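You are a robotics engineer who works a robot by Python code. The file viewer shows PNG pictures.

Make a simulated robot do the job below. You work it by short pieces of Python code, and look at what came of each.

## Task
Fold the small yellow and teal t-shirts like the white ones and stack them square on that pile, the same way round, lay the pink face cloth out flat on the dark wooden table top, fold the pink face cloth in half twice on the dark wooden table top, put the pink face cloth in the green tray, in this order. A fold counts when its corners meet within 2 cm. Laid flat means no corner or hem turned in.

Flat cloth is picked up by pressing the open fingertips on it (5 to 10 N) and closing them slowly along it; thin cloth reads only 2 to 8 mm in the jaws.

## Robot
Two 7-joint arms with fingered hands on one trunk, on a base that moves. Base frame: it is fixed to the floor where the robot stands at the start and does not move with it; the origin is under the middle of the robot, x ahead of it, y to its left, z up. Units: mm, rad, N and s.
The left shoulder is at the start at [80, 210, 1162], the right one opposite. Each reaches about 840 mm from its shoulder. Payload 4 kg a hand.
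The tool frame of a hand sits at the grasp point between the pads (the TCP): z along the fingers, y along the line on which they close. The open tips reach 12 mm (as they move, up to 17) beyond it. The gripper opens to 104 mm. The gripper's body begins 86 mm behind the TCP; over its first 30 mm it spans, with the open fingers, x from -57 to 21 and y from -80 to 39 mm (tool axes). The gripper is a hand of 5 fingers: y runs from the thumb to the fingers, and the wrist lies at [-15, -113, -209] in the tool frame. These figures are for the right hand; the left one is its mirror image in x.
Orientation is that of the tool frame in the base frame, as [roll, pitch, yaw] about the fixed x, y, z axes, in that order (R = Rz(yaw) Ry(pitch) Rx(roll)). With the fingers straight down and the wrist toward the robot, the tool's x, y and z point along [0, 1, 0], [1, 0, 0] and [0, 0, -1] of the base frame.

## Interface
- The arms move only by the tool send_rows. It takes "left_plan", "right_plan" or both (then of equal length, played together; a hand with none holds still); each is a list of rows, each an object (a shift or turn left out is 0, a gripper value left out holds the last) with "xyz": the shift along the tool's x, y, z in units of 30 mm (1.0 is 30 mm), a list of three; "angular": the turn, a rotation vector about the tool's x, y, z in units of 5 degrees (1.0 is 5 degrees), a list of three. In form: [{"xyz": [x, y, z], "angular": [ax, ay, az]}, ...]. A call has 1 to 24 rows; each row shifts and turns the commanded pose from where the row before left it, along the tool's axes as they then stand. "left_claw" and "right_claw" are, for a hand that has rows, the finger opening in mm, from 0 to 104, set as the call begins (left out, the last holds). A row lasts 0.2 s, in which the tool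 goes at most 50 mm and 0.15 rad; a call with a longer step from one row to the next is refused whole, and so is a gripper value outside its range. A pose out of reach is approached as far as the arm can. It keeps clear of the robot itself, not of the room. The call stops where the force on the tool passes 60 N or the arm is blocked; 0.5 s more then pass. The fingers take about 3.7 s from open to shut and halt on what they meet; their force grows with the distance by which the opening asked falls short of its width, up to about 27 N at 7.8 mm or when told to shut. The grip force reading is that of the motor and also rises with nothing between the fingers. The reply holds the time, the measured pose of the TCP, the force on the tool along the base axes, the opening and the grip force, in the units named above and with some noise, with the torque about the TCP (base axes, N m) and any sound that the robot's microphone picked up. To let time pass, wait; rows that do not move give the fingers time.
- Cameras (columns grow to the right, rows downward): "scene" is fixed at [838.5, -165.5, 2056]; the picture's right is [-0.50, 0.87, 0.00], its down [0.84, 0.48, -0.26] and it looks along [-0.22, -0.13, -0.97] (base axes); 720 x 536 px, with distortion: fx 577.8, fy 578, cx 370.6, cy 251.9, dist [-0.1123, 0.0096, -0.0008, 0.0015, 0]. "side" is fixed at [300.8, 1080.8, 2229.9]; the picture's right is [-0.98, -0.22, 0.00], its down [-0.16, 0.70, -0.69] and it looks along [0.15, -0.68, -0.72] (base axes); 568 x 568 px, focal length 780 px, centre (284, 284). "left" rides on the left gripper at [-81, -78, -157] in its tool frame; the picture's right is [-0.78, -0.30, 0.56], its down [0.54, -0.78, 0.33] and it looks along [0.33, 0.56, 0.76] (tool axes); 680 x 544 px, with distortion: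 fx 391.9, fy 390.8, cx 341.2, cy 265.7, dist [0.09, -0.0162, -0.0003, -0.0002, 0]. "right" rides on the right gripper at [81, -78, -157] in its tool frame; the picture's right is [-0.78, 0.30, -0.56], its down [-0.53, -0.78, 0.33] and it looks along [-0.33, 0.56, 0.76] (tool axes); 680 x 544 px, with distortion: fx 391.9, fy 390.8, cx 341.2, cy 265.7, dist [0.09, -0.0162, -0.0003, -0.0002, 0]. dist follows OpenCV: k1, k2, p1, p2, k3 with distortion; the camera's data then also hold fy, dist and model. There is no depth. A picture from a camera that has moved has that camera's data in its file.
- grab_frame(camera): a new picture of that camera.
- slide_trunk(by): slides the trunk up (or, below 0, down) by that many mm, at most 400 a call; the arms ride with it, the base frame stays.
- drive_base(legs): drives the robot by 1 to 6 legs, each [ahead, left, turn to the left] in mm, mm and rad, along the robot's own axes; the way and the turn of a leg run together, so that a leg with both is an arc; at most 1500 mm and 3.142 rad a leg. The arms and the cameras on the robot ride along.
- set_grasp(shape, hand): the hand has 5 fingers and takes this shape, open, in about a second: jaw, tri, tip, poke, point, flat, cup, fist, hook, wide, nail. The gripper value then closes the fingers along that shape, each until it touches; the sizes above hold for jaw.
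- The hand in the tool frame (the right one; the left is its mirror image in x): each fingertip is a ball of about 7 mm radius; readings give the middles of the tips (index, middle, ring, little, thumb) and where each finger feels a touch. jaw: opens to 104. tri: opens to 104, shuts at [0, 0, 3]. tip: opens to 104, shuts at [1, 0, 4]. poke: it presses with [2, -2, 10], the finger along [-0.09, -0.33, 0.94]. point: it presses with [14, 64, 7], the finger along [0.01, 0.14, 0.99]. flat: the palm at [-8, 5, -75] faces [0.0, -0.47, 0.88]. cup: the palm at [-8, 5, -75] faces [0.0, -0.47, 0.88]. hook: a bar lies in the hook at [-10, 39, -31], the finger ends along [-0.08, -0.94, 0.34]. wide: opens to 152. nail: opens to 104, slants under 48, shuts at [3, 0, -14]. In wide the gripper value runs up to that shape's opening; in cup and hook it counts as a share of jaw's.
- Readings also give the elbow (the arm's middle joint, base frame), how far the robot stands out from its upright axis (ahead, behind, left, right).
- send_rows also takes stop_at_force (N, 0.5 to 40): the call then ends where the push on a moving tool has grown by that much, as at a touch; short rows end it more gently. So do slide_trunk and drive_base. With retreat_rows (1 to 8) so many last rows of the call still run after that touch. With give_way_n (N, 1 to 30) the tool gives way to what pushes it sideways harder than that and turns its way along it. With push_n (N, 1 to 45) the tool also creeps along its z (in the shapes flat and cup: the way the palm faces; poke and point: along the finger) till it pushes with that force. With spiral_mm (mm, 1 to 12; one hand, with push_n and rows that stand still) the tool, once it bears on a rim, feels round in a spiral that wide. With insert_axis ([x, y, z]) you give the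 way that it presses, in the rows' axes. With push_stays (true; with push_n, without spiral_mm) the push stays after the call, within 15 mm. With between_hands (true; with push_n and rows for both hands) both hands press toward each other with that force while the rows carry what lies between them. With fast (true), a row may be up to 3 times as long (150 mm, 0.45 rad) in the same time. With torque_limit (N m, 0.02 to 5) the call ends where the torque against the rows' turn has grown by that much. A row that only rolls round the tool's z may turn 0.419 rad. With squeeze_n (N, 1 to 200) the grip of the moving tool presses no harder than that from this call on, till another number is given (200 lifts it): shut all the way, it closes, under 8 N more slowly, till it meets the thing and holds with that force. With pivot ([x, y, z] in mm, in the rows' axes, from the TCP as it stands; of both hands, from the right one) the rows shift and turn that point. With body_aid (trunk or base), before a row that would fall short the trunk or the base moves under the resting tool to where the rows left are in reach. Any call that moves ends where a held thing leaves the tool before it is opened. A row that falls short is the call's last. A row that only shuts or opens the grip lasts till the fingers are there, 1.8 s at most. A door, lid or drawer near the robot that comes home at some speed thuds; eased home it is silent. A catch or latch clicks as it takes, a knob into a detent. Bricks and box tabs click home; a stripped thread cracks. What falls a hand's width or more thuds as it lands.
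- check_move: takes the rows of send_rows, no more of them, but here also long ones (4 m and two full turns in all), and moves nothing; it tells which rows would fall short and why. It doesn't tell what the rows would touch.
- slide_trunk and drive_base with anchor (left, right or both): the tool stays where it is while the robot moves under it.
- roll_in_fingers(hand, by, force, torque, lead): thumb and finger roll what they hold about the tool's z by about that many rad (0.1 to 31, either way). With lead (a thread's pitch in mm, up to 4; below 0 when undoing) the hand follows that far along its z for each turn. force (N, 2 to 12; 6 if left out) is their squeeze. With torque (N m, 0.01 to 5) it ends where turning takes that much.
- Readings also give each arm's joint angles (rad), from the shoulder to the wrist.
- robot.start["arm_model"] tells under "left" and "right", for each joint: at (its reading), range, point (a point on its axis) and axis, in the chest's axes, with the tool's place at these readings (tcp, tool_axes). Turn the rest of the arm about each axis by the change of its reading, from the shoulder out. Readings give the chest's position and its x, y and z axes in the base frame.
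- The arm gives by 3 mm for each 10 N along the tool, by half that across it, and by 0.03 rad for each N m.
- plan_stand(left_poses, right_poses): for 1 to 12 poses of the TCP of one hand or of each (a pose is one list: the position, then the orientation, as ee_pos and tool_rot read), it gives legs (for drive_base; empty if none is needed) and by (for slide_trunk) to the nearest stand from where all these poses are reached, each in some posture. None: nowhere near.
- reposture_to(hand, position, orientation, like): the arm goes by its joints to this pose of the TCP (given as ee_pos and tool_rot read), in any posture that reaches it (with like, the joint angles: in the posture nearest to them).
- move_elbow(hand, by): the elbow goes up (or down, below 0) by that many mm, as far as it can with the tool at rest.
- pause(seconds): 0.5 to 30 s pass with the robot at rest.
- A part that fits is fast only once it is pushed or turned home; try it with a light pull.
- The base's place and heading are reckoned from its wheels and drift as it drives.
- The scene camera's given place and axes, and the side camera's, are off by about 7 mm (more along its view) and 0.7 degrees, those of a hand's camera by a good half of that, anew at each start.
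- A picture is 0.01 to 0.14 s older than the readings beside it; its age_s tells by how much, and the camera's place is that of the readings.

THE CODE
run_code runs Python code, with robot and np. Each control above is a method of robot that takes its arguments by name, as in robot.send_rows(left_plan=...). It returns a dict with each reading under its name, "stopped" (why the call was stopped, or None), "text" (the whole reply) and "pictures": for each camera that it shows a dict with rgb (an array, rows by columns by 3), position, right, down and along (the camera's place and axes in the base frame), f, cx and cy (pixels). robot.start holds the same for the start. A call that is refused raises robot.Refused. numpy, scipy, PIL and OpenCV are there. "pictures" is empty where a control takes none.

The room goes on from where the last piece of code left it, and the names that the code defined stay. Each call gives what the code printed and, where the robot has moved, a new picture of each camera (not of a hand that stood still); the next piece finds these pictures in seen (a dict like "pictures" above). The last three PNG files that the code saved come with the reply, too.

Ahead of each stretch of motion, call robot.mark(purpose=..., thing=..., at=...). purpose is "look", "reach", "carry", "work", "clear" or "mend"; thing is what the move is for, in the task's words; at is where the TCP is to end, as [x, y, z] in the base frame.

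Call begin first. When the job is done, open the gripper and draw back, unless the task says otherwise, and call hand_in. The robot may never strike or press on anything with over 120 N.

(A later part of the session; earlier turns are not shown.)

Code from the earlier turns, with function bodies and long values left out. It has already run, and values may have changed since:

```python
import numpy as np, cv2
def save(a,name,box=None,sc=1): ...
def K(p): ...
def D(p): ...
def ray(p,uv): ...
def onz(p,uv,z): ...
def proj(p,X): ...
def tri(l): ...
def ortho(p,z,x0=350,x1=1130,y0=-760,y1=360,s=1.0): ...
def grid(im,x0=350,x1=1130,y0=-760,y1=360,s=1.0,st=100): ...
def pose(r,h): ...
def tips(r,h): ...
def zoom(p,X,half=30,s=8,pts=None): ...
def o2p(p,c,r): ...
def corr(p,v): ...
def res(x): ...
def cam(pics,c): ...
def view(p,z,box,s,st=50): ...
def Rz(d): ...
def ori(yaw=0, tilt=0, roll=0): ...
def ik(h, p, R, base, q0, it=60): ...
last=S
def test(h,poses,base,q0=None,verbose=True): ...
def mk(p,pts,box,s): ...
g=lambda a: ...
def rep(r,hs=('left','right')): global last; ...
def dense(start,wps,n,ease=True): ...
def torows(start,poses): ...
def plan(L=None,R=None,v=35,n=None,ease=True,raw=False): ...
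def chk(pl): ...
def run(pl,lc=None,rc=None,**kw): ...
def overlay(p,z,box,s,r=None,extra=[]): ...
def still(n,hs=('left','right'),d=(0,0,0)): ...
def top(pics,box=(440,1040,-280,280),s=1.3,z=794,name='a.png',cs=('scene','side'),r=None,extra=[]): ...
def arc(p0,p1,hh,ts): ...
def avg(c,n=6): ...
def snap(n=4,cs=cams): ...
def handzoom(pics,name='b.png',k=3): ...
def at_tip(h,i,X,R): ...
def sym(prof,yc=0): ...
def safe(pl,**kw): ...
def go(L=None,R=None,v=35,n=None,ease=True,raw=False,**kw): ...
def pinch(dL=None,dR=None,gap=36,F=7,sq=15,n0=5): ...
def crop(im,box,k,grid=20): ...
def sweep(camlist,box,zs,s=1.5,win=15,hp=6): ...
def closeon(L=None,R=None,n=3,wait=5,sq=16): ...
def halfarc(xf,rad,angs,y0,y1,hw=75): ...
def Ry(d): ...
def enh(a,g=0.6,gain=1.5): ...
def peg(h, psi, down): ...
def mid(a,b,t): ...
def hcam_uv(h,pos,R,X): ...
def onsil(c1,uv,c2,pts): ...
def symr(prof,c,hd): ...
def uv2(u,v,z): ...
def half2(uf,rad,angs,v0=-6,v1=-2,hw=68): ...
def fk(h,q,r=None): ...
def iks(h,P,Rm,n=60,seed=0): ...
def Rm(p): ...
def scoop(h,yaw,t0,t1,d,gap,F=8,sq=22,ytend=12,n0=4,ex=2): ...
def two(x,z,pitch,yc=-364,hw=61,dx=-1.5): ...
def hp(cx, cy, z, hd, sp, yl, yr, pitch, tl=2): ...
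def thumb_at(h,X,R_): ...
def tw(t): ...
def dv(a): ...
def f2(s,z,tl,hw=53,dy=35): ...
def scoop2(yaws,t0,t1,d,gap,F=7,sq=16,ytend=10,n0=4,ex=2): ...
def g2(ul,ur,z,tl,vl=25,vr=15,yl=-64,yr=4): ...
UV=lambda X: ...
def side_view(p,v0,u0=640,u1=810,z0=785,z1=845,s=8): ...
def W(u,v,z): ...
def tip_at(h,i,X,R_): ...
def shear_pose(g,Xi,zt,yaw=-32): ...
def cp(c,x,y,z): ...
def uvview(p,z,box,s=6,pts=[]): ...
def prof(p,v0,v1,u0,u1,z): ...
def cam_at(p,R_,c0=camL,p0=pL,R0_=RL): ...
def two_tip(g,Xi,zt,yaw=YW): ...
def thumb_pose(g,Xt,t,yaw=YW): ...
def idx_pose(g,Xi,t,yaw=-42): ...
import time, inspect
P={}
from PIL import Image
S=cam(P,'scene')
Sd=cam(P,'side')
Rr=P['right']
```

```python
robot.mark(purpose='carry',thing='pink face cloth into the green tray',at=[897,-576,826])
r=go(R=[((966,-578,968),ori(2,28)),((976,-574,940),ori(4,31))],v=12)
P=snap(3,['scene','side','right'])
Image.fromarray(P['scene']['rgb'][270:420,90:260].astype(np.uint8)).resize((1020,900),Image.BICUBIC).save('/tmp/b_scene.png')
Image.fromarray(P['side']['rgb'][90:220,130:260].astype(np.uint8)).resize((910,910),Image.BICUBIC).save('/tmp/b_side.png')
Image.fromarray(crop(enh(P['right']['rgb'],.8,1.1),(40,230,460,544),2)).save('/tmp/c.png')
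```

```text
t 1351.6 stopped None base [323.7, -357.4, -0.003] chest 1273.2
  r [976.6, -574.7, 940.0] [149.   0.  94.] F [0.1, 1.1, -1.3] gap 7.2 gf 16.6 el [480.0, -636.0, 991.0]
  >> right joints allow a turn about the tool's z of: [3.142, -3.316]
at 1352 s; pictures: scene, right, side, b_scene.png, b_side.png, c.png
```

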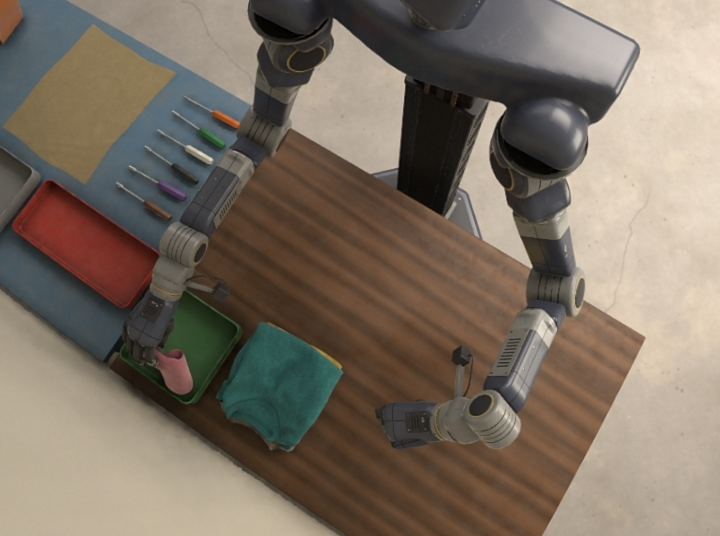

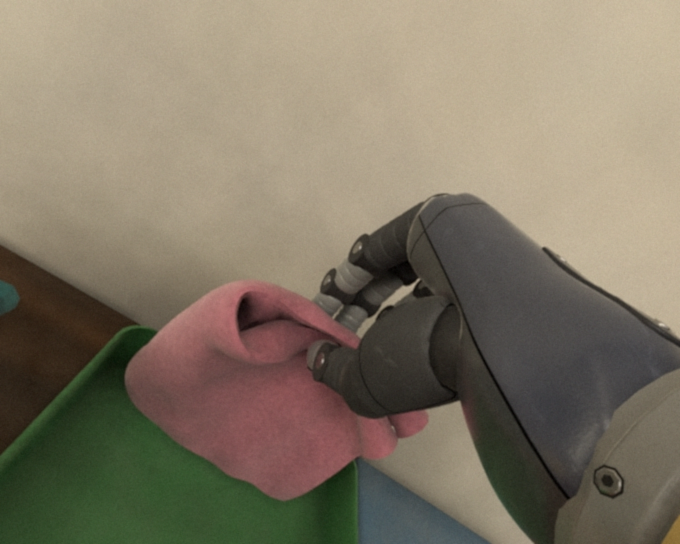

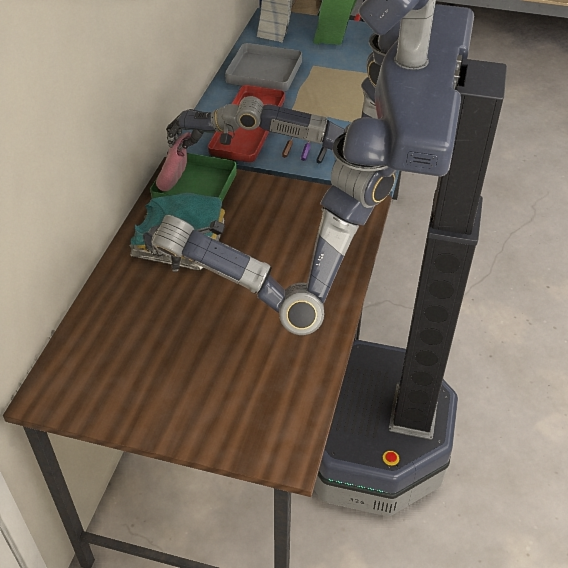

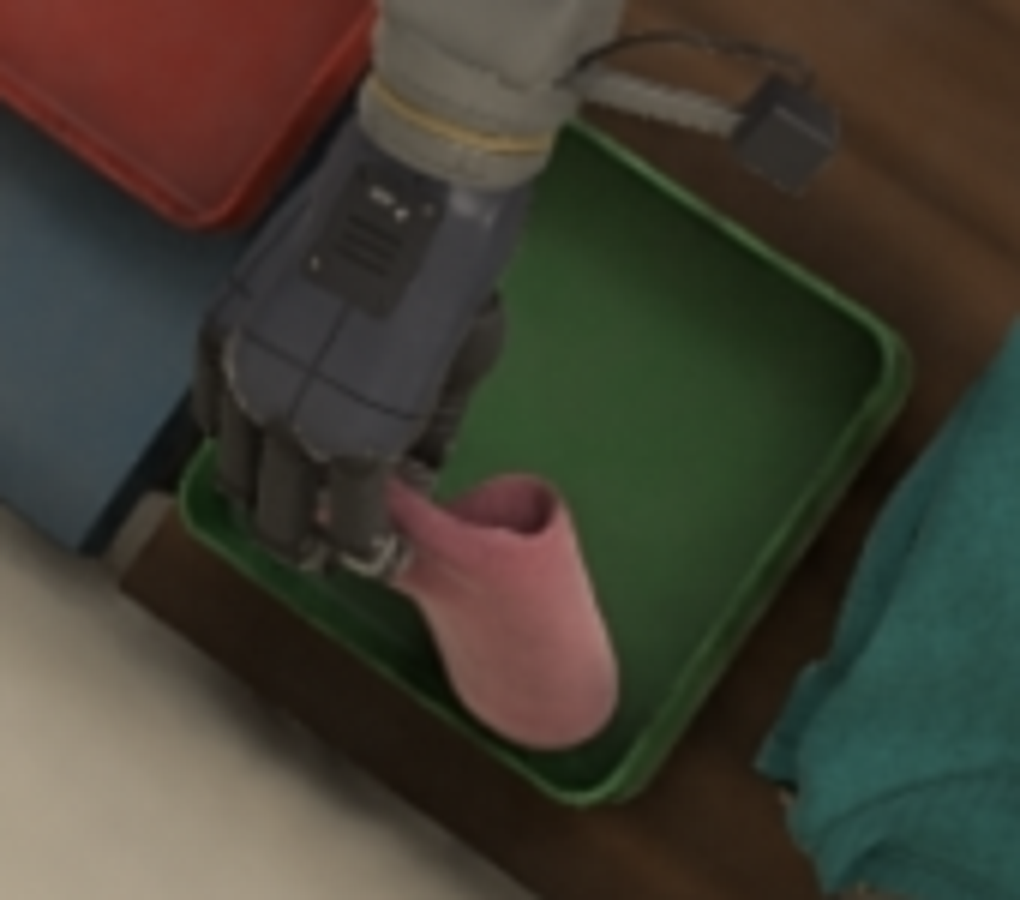

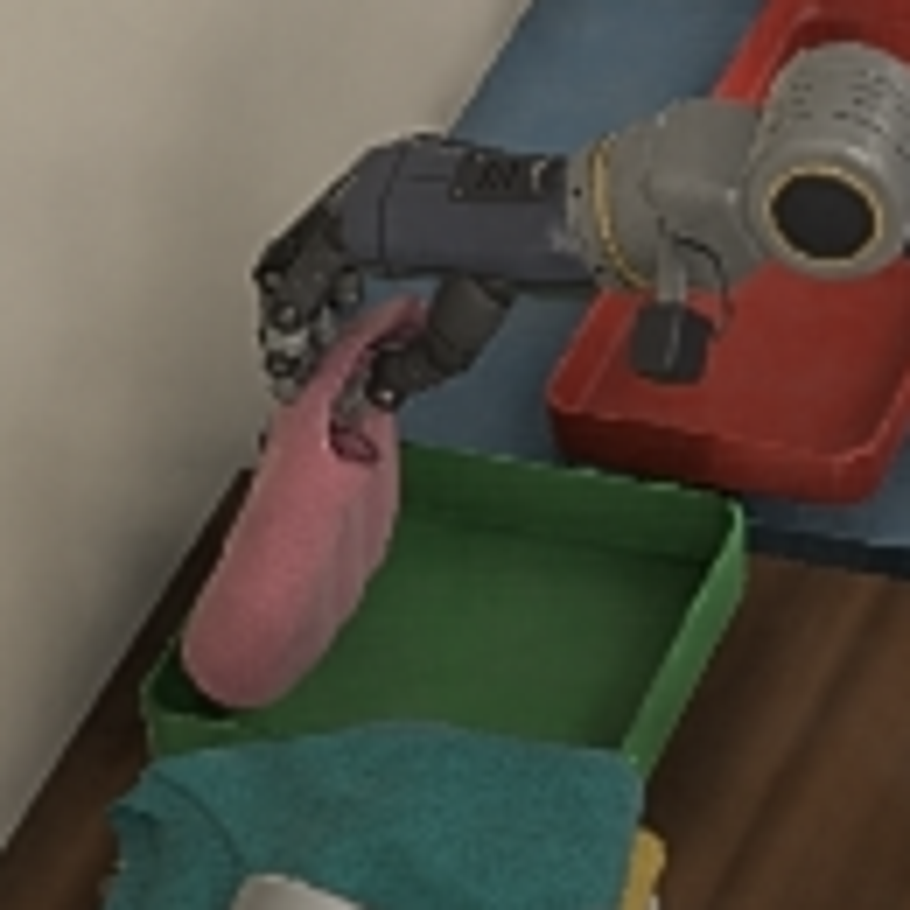

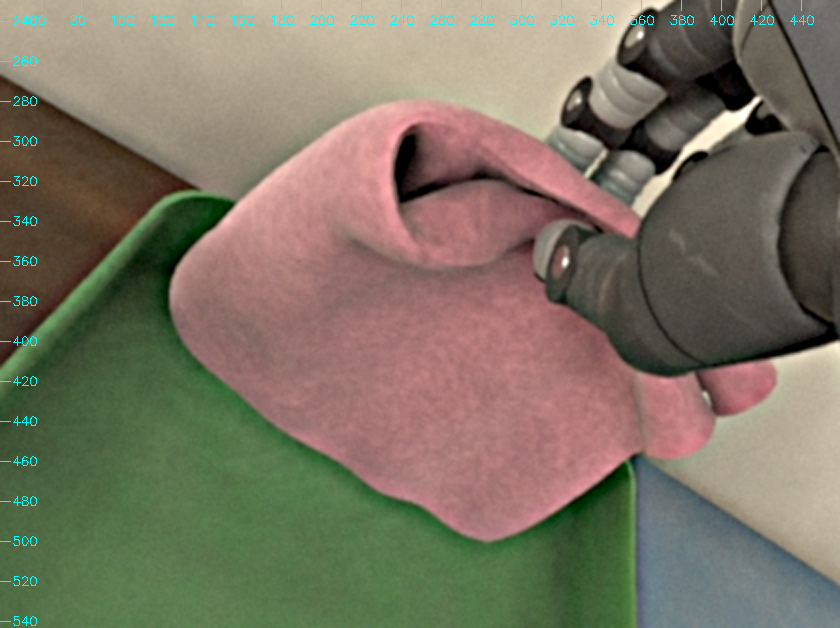

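```python
Rr=P['right']
for uv in [(124,378),(140,410),(230,478),(283,500),(356,458),(380,458),(428,420)]:
    print(uv,[onz(Rr,uv,z).round() .tolist() for z in (900,850,830,815,800)])
for uv in [(133,326),(60,400),(0,462),(356,465),(357,540)]:
    print('rim',uv,onz(Rr,uv,835).round())
S=cam(P,'scene'); Sd=cam(P,'side')
print(tri([(S,(90+555/6,270+740/6)),(Sd,(130+235/7,90+700/7))]))
```

```text
(124, 378) [[937.0, -505.0, 900.0], [979.0, -506.0, 850.0], [996.0, -507.0, 830.0], [1009.0, -507.0, 815.0], [1021.0, -507.0, 800.0]]
(140, 410) [[928.0, -516.0, 900.0], [967.0, -521.0, 850.0], [983.0, -523.0, 830.0], [995.0, -525.0, 815.0], [1006.0, -526.0, 800.0]]
(230, 478) [[920.0, -557.0, 900.0], [956.0, -577.0, 850.0], [971.0, -585.0, 830.0], [981.0, -591.0, 815.0], [992.0, -597.0, 800.0]]
(283, 500) [[922.0, -581.0, 900.0], [958.0, -610.0, 850.0], [973.0, -621.0, 830.0], [984.0, -630.0, 815.0], [995.0, -639.0, 800.0]]
(356, 458) [[959.0, -619.0, 900.0], [1009.0, -662.0, 850.0], [1029.0, -679.0, 830.0], [1044.0, -692.0, 815.0], [1059.0, -705.0, 800.0]]
(380, 458) [[967.0, -636.0, 900.0], [1020.0, -685.0, 850.0], [1041.0, -705.0, 830.0], [1057.0, -720.0, 815.0], [1073.0, -734.0, 800.0]]
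(428, 420) [[1020.0, -685.0, 900.0], [1093.0, -752.0, 850.0], [1122.0, -779.0, 830.0], [1144.0, -799.0, 815.0], [1166.0, -820.0, 800.0]]
rim (133, 326) [1028. -492.  835.]
rim (60, 400) [ 966. -489.  835.]
rim (0, 462) [ 934. -488.  835.]
rim (356, 465) [1018. -675.  835.]
rim (357, 540) [ 969. -675.  835.]
(array([1018.9, -540.8,  807.7]), [8.9, 8.9])
at 1352 s; pictures: none, as the robot has not moved
```

```python
r=go(R=[((1000,-581,936),ori(5,32))],v=10)
wp=[((985,-581,921),ori(4,33)),((952,-580,886),ori(2,33)),((920,-579,851),ori(0,29)),((899,-578,829),ori(-1,25))]
r=go(R=wp,v=8)
P=snap(3,['scene','side','right'])
Image.fromarray(P['scene']['rgb'][270:420,90:260].astype(np.uint8)).resize((1020,900),Image.BICUBIC).save('/tmp/b_scene.png')
Image.fromarray(P['side']['rgb'][90:220,130:260].astype(np.uint8)).resize((910,910),Image.BICUBIC).save('/tmp/b_side.png')
Image.fromarray(crop(enh(P['right']['rgb'],.8,1.1),(40,130,560,544),2)).save('/tmp/c.png')
```

```text
t 1353.6 stopped None base [323.7, -357.4, -0.003] chest 1273.2
  r [1000.5, -580.3, 936.2] [148.  -0.  95.] F [-1.6, 1.9, -2.8] gap 7.2 gf 15.8 el [499.0, -648.0, 1000.0]
  >> right joints allow a turn about the tool's z of: [3.142, -2.967]
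t 1359.2 stopped None base [323.7, -357.4, -0.003] chest 1273.2
  r [899.1, -578.7, 828.7] [155.   0.  89.] F [1.0, 1.5, -1.6] gap 6.9 gf 16.3 el [404.0, -580.0, 973.0]
  >> right joints allow a turn about the tool's z of: [0.0, 0.0]
at 1359 s; pictures: scene, right, side, b_scene.png, b_side.png, c.png
```

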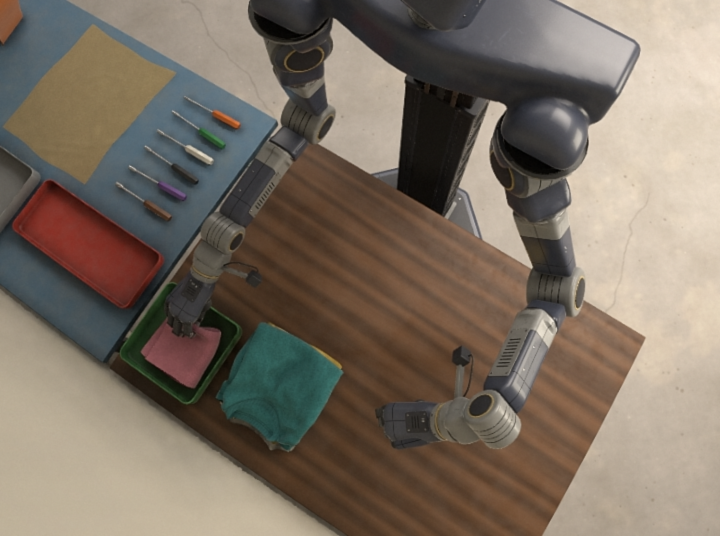

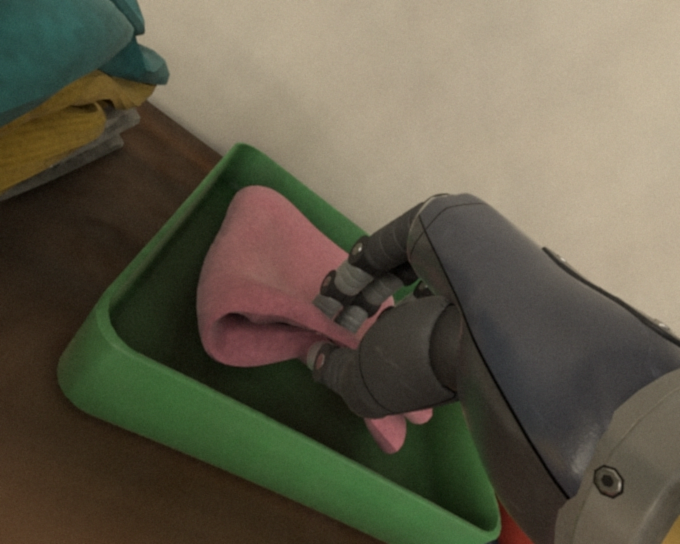

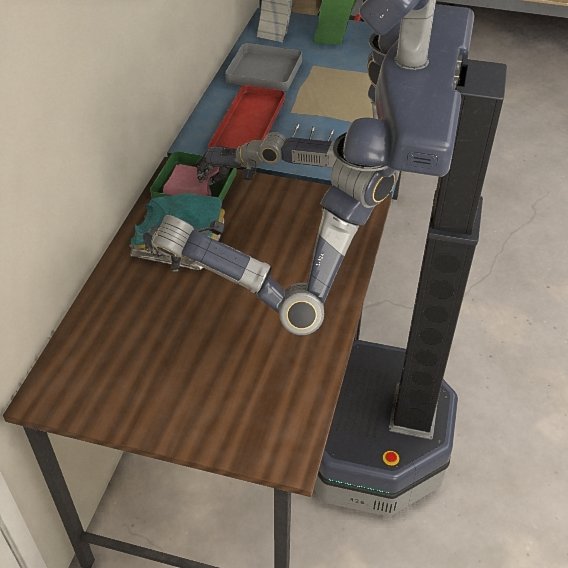

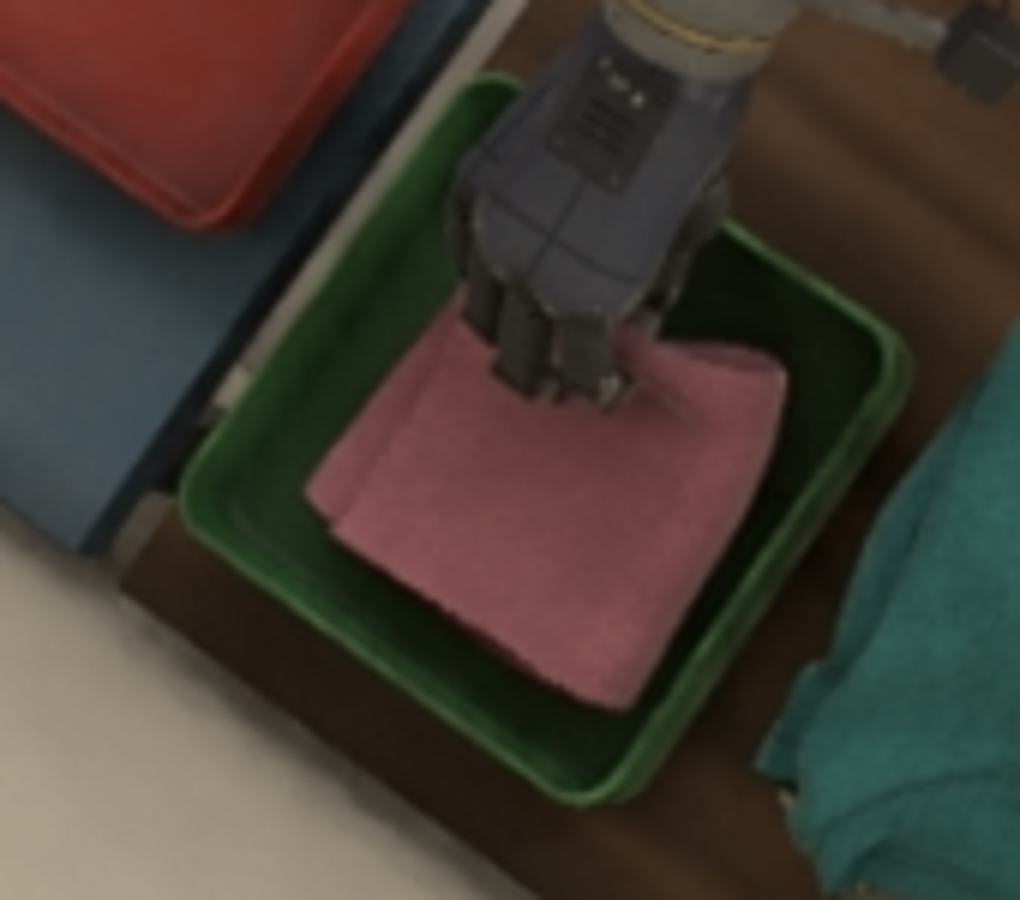

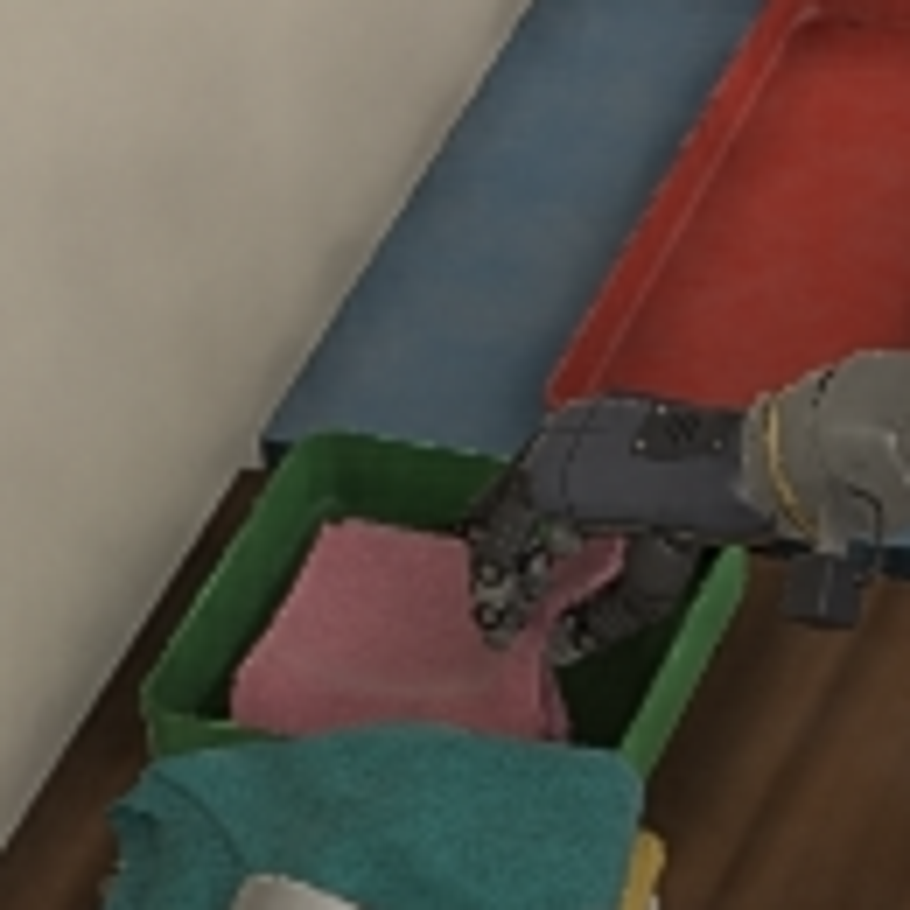

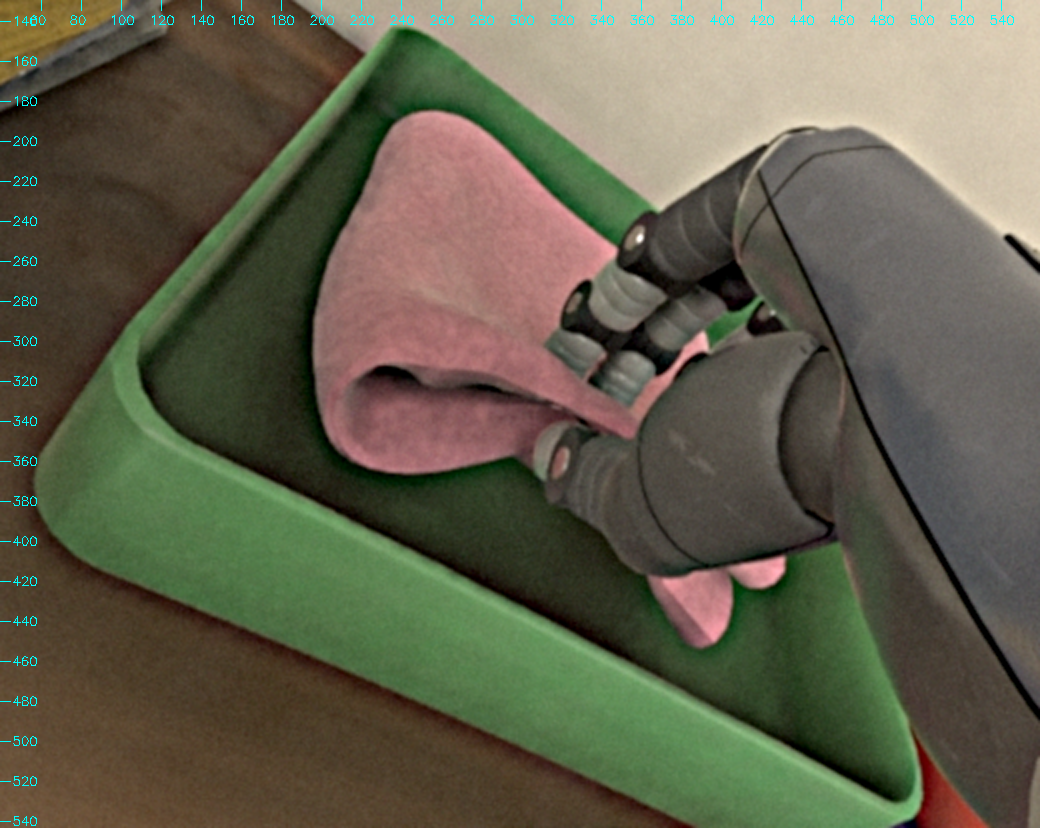

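```python
U=dv(-90); V=dv(0)
P=snap(16,['scene','side'])
S=cam(P,'scene'); Sd=cam(P,'side')
a=uvview(S,815,(600,710,930,1050),8)
b=uvview(Sd,815,(600,710,930,1050),8)
Image.fromarray(np.hstack([a,b]).astype(np.uint8)).save('/tmp/m.png')
us,pr=prof(S,980,998,630,695,815)
print([(float(u),int(x)) for u,x in zip(us[::2],pr[0][::2])])
```

```text
[(630.0, 126), (631.0, 126), (632.0, 127), (633.0, 127), (634.0, 126), (635.0, 126), (636.0, 127), (637.0, 127), (638.0, 128), (639.0, 128), (640.0, 129), (641.0, 129), (642.0, 129), (643.0, 129), (644.0, 129), (645.0, 129), (646.0, 128), (647.0, 127), (648.0, 124), (649.0, 121), (650.0, 117), (651.0, 116), (652.0, 115), (653.0, 116), (654.0, 118), (655.0, 120), (656.0, 121), (657.0, 122), (658.0, 122), (659.0, 123), (660.0, 123), (661.0, 123), (662.0, 123), (663.0, 123), (664.0, 121), (665.0, 116), (666.0, 103), (667.0, 84), (668.0, 63), (669.0, 46), (670.0, 36), (671.0, 32), (672.0, 30), (673.0, 29), (674.0, 28), (675.0, 28), (676.0, 27), (677.0, 27), (678.0, 27), (679.0, 27), (680.0, 27), (681.0, 26), (682.0, 26), (683.0, 26), (684.0, 25), (685.0, 25), (686.0, 24), (687.0, 23), (688.0, 23), (689.0, 22), (690.0, 22), (691.0, 22), (692.0, 23), (693.0, 24), (694.0, 26)]
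at 1359 s; pictures: m.png
```

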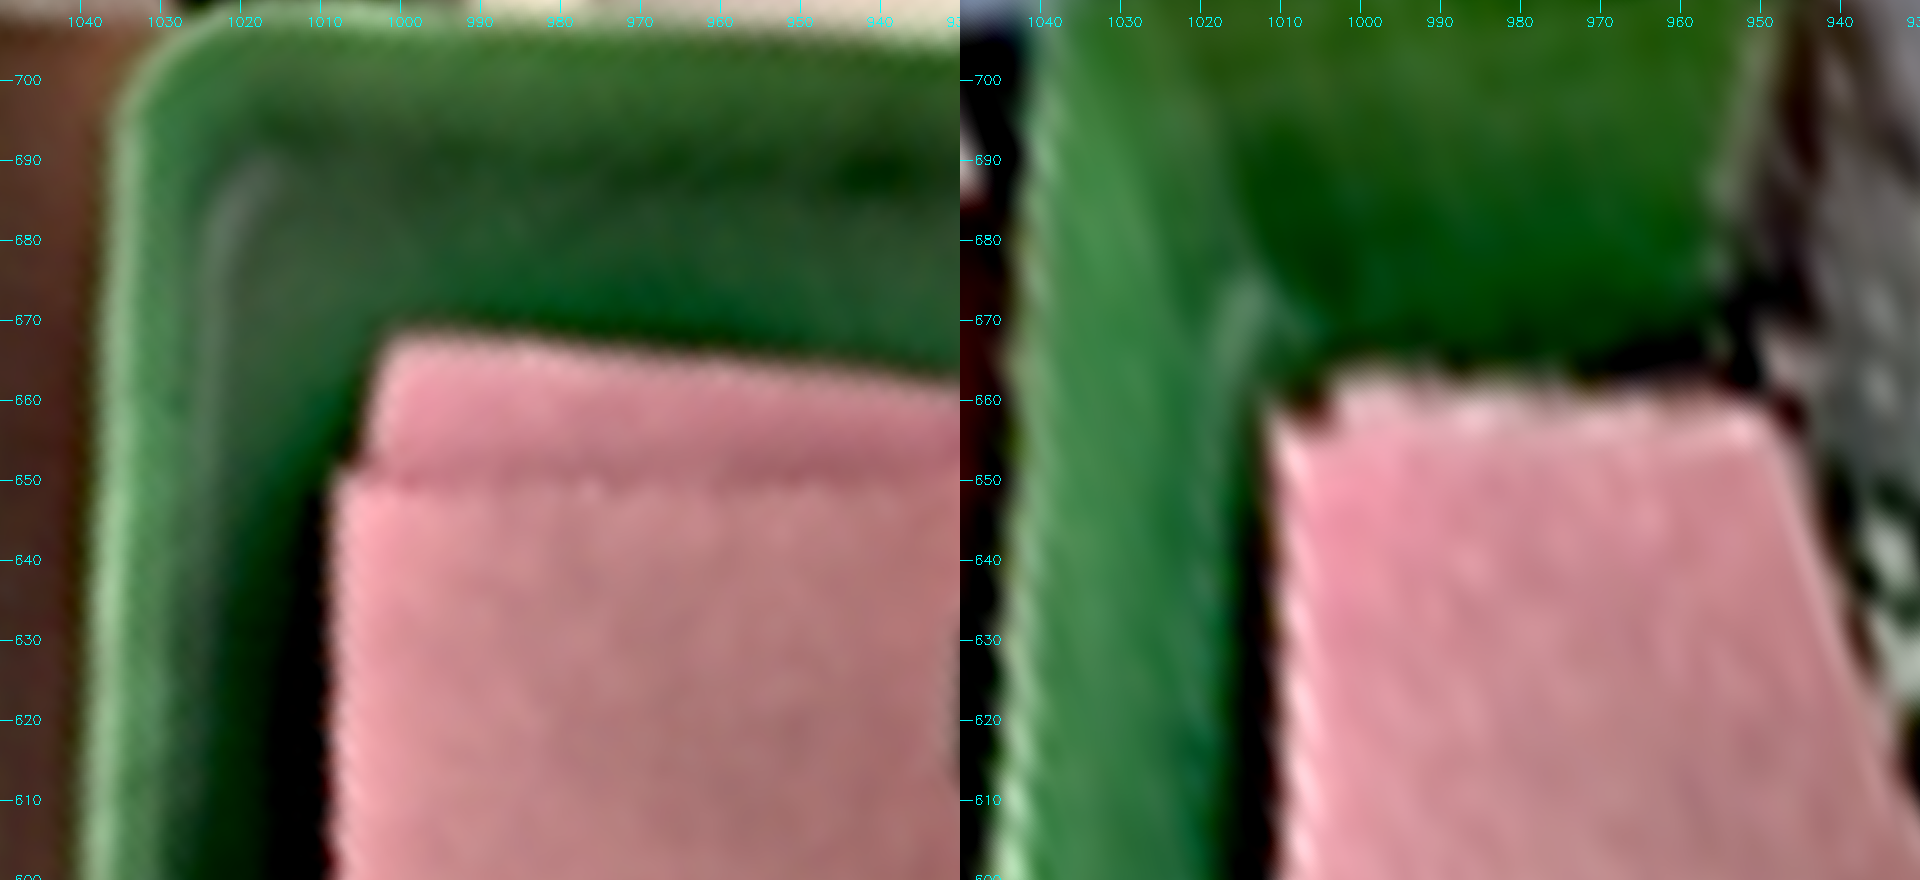

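```python
robot.mark(purpose='clear',thing='pink face cloth',at=[915,-690,895])
r=go(R=[((899,-578,825),ori(-1,23))],n=7,rc=40)
r=go(R=[((901,-578,845),ori(-1,18)),((903,-590,880),ori(-1,10)),((915,-690,895),ori(0,0))],v=18)
P=snap(16,['scene','side','right'])
S=cam(P,'scene'); Sd=cam(P,'side'); Rr=P['right']
a=uvview(S,815,(600,710,930,1050),6)
b=uvview(Sd,815,(600,710,930,1050),6)
c=uvview(Rr,815,(585,695,930,1050),6)
Image.fromarray(np.hstack([a,b,c]).astype(np.uint8)).save('/tmp/m.png')
Image.fromarray(P['scene']['rgb'][270:420,90:260].astype(np.uint8)).resize((1020,900),Image.BICUBIC).save('/tmp/b_scene.png')
```

```text
t 1360.9 stopped None base [323.7, -357.4, -0.003] chest 1273.2
  r [898.9, -577.6, 825.0] [157.   0.  89.] F [1.6, 1.1, -1.7] gap 39.0 gf 0.1 el [410.0, -585.0, 973.0]
  >> right joints allow a turn about the tool's z of: [0.0, 0.0]
t 1363.8 stopped None base [323.7, -357.4, -0.003] chest 1272.7
  r [915.0, -690.3, 895.4] [180.   0.  90.] F [0.2, 0.5, -0.2] gap 39.0 gf 0.0 el [513.0, -679.0, 1016.0]
  >> right joints allow a turn about the tool's z of: [2.269, -1.571]
at 1364 s; pictures: scene, right, side, b_scene.png
```

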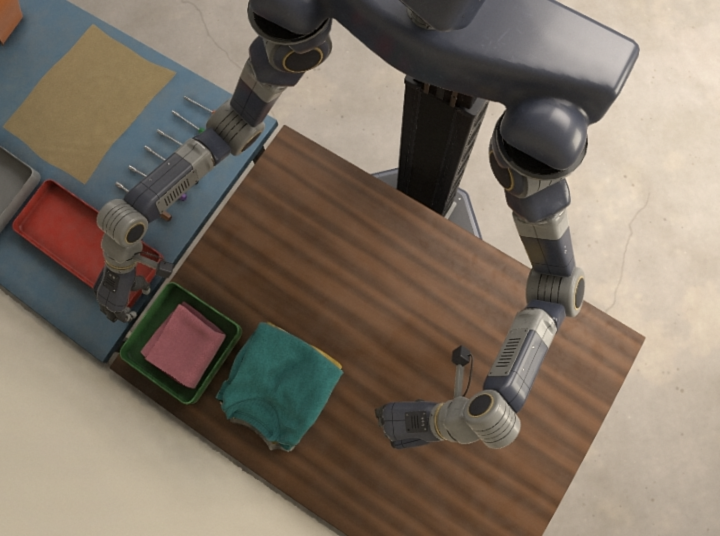

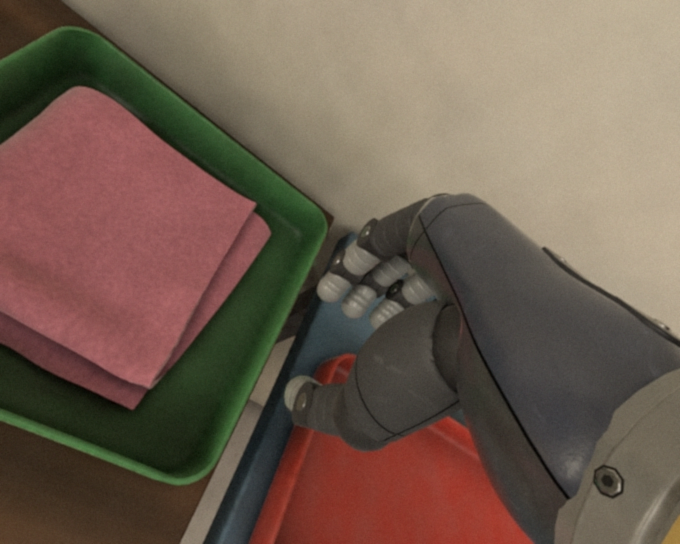

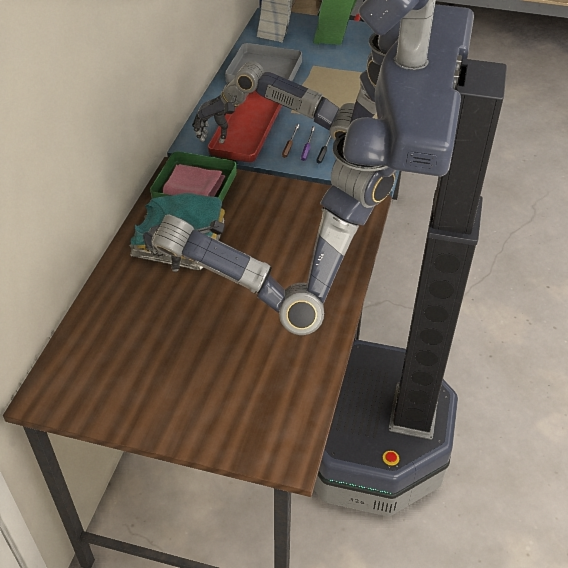

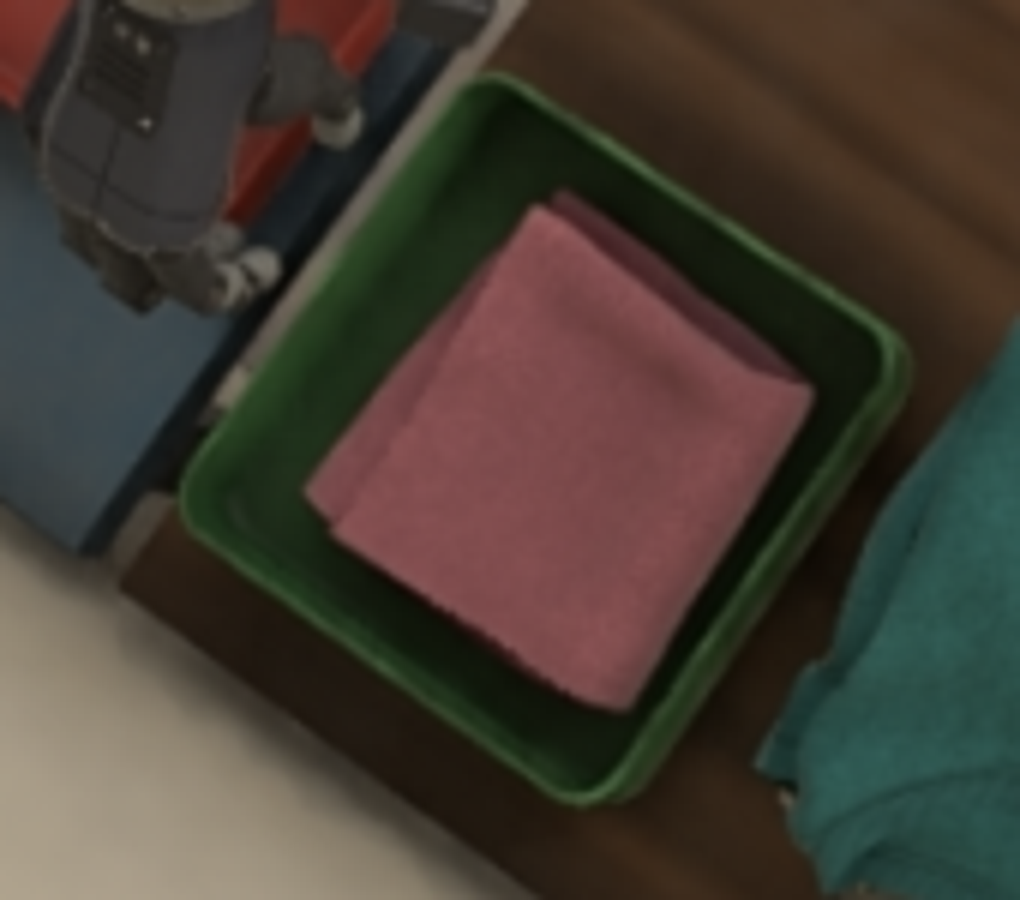

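```python
Image.fromarray(np.hstack([a,b,c]).astype(np.uint8)).save('/tmp/m2.png')
Image.fromarray(crop(enh(P['right']['rgb'],.8,1.2),(100,170,300,420),5)).save('/tmp/c2.png')
```

```text
at 1364 s; pictures: c2.png
```

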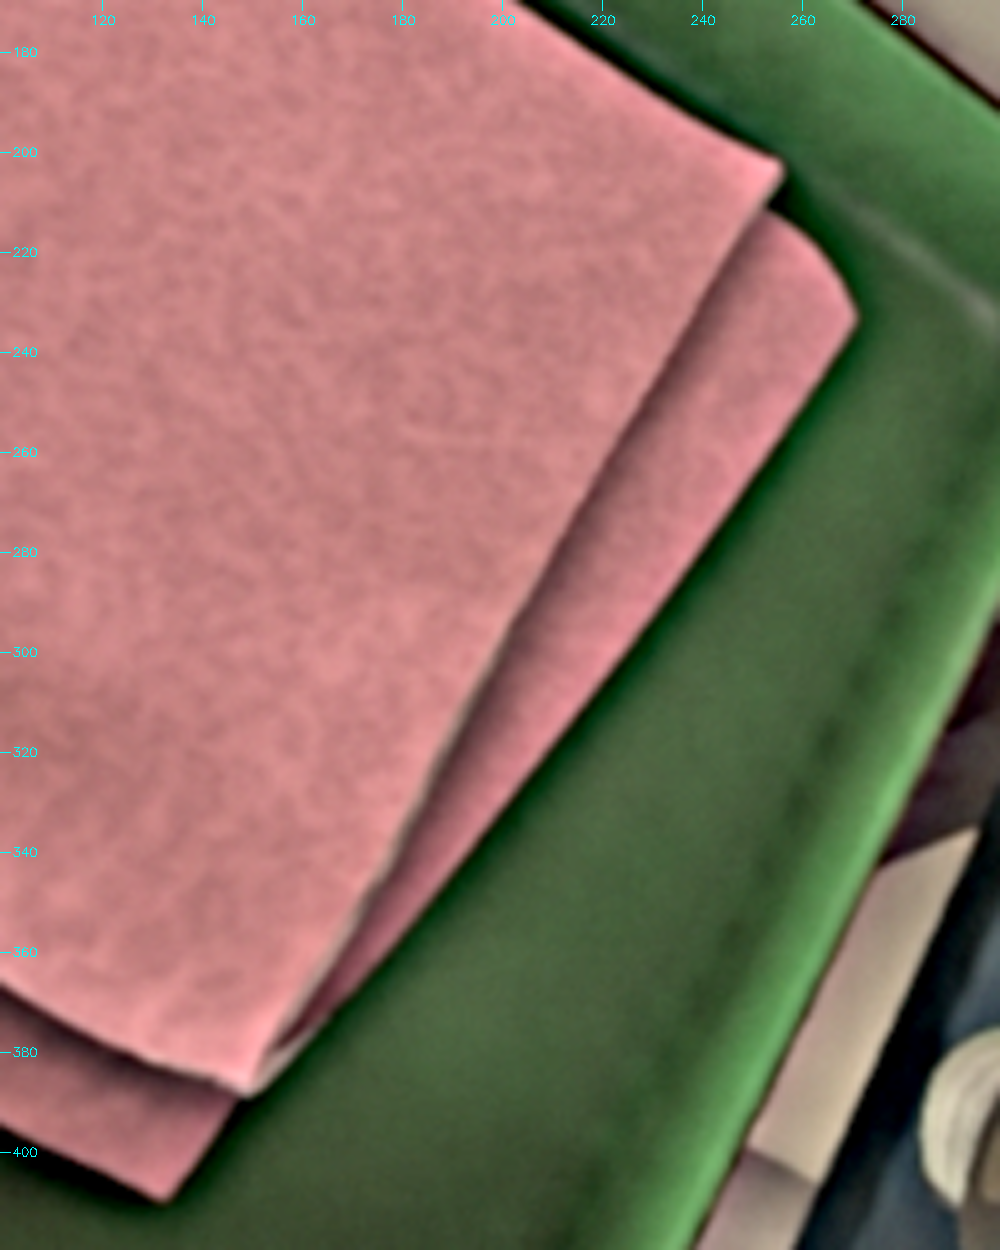

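```python
a=uvview(S,815,(630,690,975,1030),14)
b=uvview(Sd,815,(630,690,975,1030),14)
Image.fromarray(np.hstack([a,b]).astype(np.uint8)).save('/tmp/m3.png')
for n_,uv in (('t4',(256,203)),('t3',(271,233)),('t3root',(253,211)),('n34',(149,388)),('n12',(132,409))):
    print(n_,[onz(Rr,uv,z).round(1).tolist() for z in (820,815,810,805,800)])
for uv in [(327,222),(310,270),(280,335),(240,420),(300,195),(200,122),(100,40)]: print('rim',uv,onz(Rr,uv,835).round(1))
for uv in [(290,262),(270,310),(255,350),(235,390)]: print('foot',uv,onz(Rr,uv,797).round(1))
```

```text
t4 [[1010.1, -632.2, 820.0], [1013.8, -632.7, 815.0], [1017.6, -633.2, 810.0], [1021.3, -633.7, 805.0], [1025.0, -634.2, 800.0]]
t3 [[995.8, -651.5, 820.0], [999.2, -652.5, 815.0], [1002.7, -653.4, 810.0], [1006.1, -654.3, 805.0], [1009.5, -655.2, 800.0]]
t3root [[1002.9, -633.2, 820.0], [1006.4, -633.8, 815.0], [1010.0, -634.3, 810.0], [1013.5, -634.8, 805.0], [1017.1, -635.4, 800.0]]
n34 [[873.9, -635.4, 820.0], [874.7, -635.9, 815.0], [875.5, -636.5, 810.0], [876.3, -637.1, 805.0], [877.1, -637.7, 800.0]]
n12 [[862.6, -633.8, 820.0], [863.1, -634.3, 815.0], [863.7, -634.8, 810.0], [864.2, -635.4, 805.0], [864.8, -635.9, 800.0]]
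rim (327, 222) [1022.1 -681.4  835. ]
rim (310, 270) [ 978.1 -684.2  835. ]
rim (280, 335) [ 926.7 -683.2  835. ]
rim (240, 420) [ 875.1 -682.   835. ]
rim (300, 195) [1027.7 -654.2  835. ]
rim (200, 122) [1027.  -575.2  835. ]
rim (100, 40) [1031.7 -510.   835. ]
foot (290, 262) [ 998.7 -679.5  797. ]
foot (270, 310) [ 955.1 -681.6  797. ]
foot (255, 350) [ 924.4 -684.2  797. ]
foot (235, 390) [ 896.  -683.6  797. ]
at 1364 s; pictures: m3.png
```

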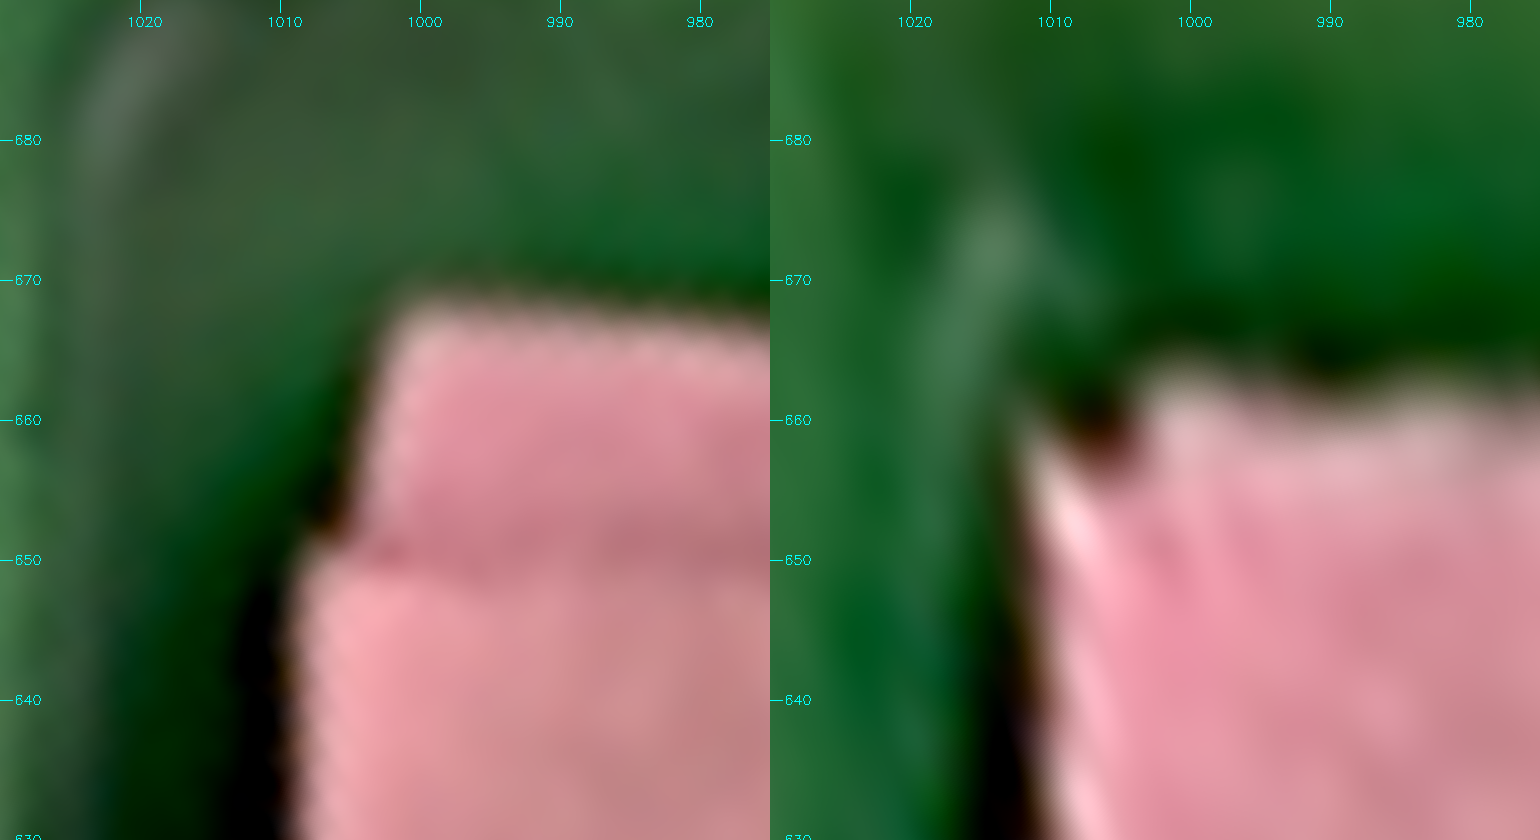

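```python
robot.mark(purpose='mend',thing='pink face cloth: square its loose corners against the tray wall',at=[945,-578,823])
r=go(R=[((935,-610,885),ori(0,0)),((945,-578,860),ori(0,0)),((945,-578,838),ori(0,0))],v=22,rc=78)
print(tips(last,'right').round(1)); print(last['text'][-900:])
```

```text
t 1366.1 stopped None base [323.7, -357.4, -0.003] chest 1272.9
  r [944.6, -577.0, 837.0] [180.   0.  90.] F [2.2, 0.8, -0.3] gap 78.0 gf 0.0 el [534.0, -646.0, 1014.0]
  >> right joints allow a turn about the tool's z of: [1.745, -1.396]
[[ 990.8 -570.6  833.1]
 [ 989.9 -587.9  833.4]
 [ 991.1 -605.1  836.7]
 [ 991.9 -619.9  851.1]
 [ 896.9 -576.9  833.5]]
.5, -62.0], [-0.6, -22.9, 3.2]]
left_joint angles: [1.009, 0.689, -0.913, 1.557, 1.166, -1.477, -0.857]
left_elbow: [489.0, 17.0, 1034.0]
right_ee_pos: [944.6, -577.0, 837.0]
right_tool_rot: [3.142, 0.002, 1.569]
right_contact_force: [2.2, 0.8, -0.3]
right_ft_torque: [-0.07, 0.38, 0.01]
right_finger_gap: 78.0
right_finger_force: 0.0
right_shape: jaw
right_fingertips: [[6.5, 46.2, 3.9], [-10.8, 45.3, 3.6], [-28.0, 46.6, 0.3], [-42.8, 47.4, -14.0], [0.0, -47.7, 3.5]]
right_joint angles: [0.475, 0.581, -0.702, 1.159, 0.244, -0.981, 0.192]
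right_elbow: [534.0, -646.0, 1014.0]
right joints allow a turn about the tool's z of: [1.745, -1.396]
trunk travel left (down, up): [-648.0, 192.0]
robot x, y, heading: [323.7, -357.4, -0.003]
stands out: [690.0, 270.0, 430.0, 350.0]
chest position: [328.8, -354.1, 1272.9]
chest axes: [[1.0, -0.0009, -0.0027], [0.0009, 1.0, -0.0003], [0.0027, 0.0003, 1.0]]
at 1366 s; pictures: scene, right, side
```

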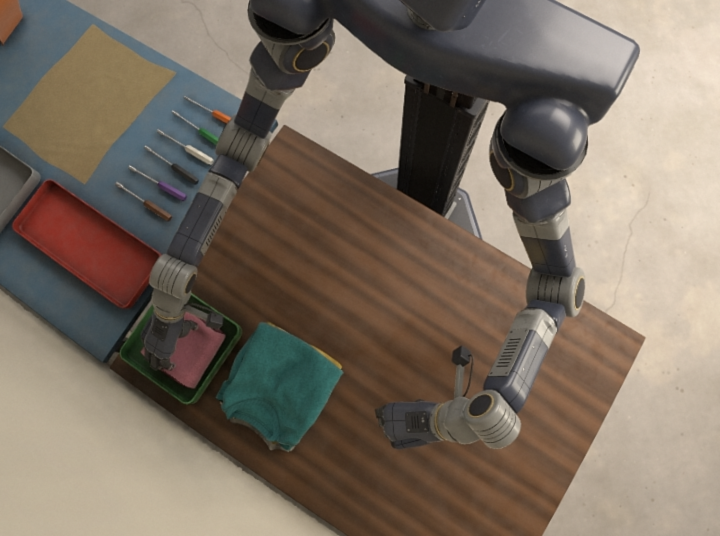

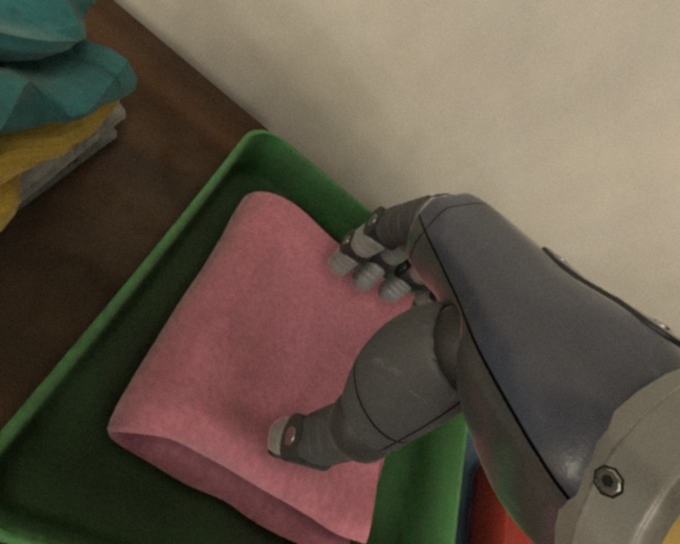

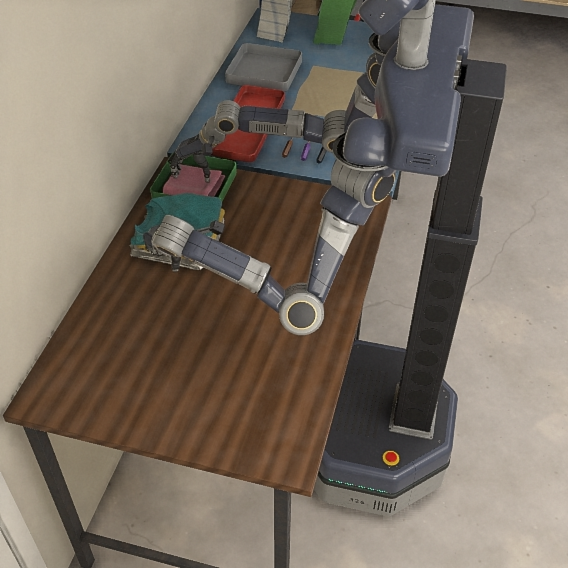

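```python
P0=snap(6,['scene','side','right'])
r=go(R=[((945,-577,821.5),ori(0,0))],v=5)
print(tips(last,'right').round(1), {k:v for k,v in last.items() if 'touch' in k})
r=go(R=[((944,-591,821.5),ori(0,0))],v=3)
print(tips(last,'right').round(1), {k:v for k,v in last.items() if 'touch' in k})
P=snap(6,['scene','side','right'])
def tv(P,s=4):
    U_,V_=U,V
    return np.hstack([uvview(cam(P,'scene'),812,(490,715,830,1050),s),uvview(P['right'],812,(475,700,830,1050),s)]).astype(np.uint8)
Image.fromarray(np.vstack([tv(P0,3),tv(P,3)])).save('/tmp/t.png')
```

```text
t 1367.2 stopped None base [323.7, -357.4, -0.003] chest 1272.9
  r [945.4, -577.6, 822.8] [180.   0.  90.] F [1.0, 0.4, 0.8] gap 78.0 gf 0.2 el [533.0, -644.0, 1013.0]
  >> right joints allow a turn about the tool's z of: [1.571, -1.396]
[[ 991.6 -571.1  819. ]
 [ 990.7 -588.4  819.3]
 [ 992.  -605.6  822.7]
 [ 992.8 -620.3  837. ]
 [ 897.7 -577.6  819.2]] {}
t 1368.7 stopped None base [323.7, -357.4, -0.003] chest 1272.9
  r [944.0, -591.1, 821.2] [-180.   -0.   90.] F [1.3, 1.5, -0.3] gap 78.0 gf 0.0 el [531.0, -647.0, 1013.0]
  >> right joints allow a turn about the tool's z of: [1.745, -1.222]
[[ 990.2 -584.6  817.3]
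 [ 990.4 -601.5  818.1]
 [ 990.6 -619.1  820.7]
 [ 991.4 -633.9  835. ]
 [ 896.3 -591.1  817.8]] {}
at 1369 s; pictures: scene, right, side, t.png
```

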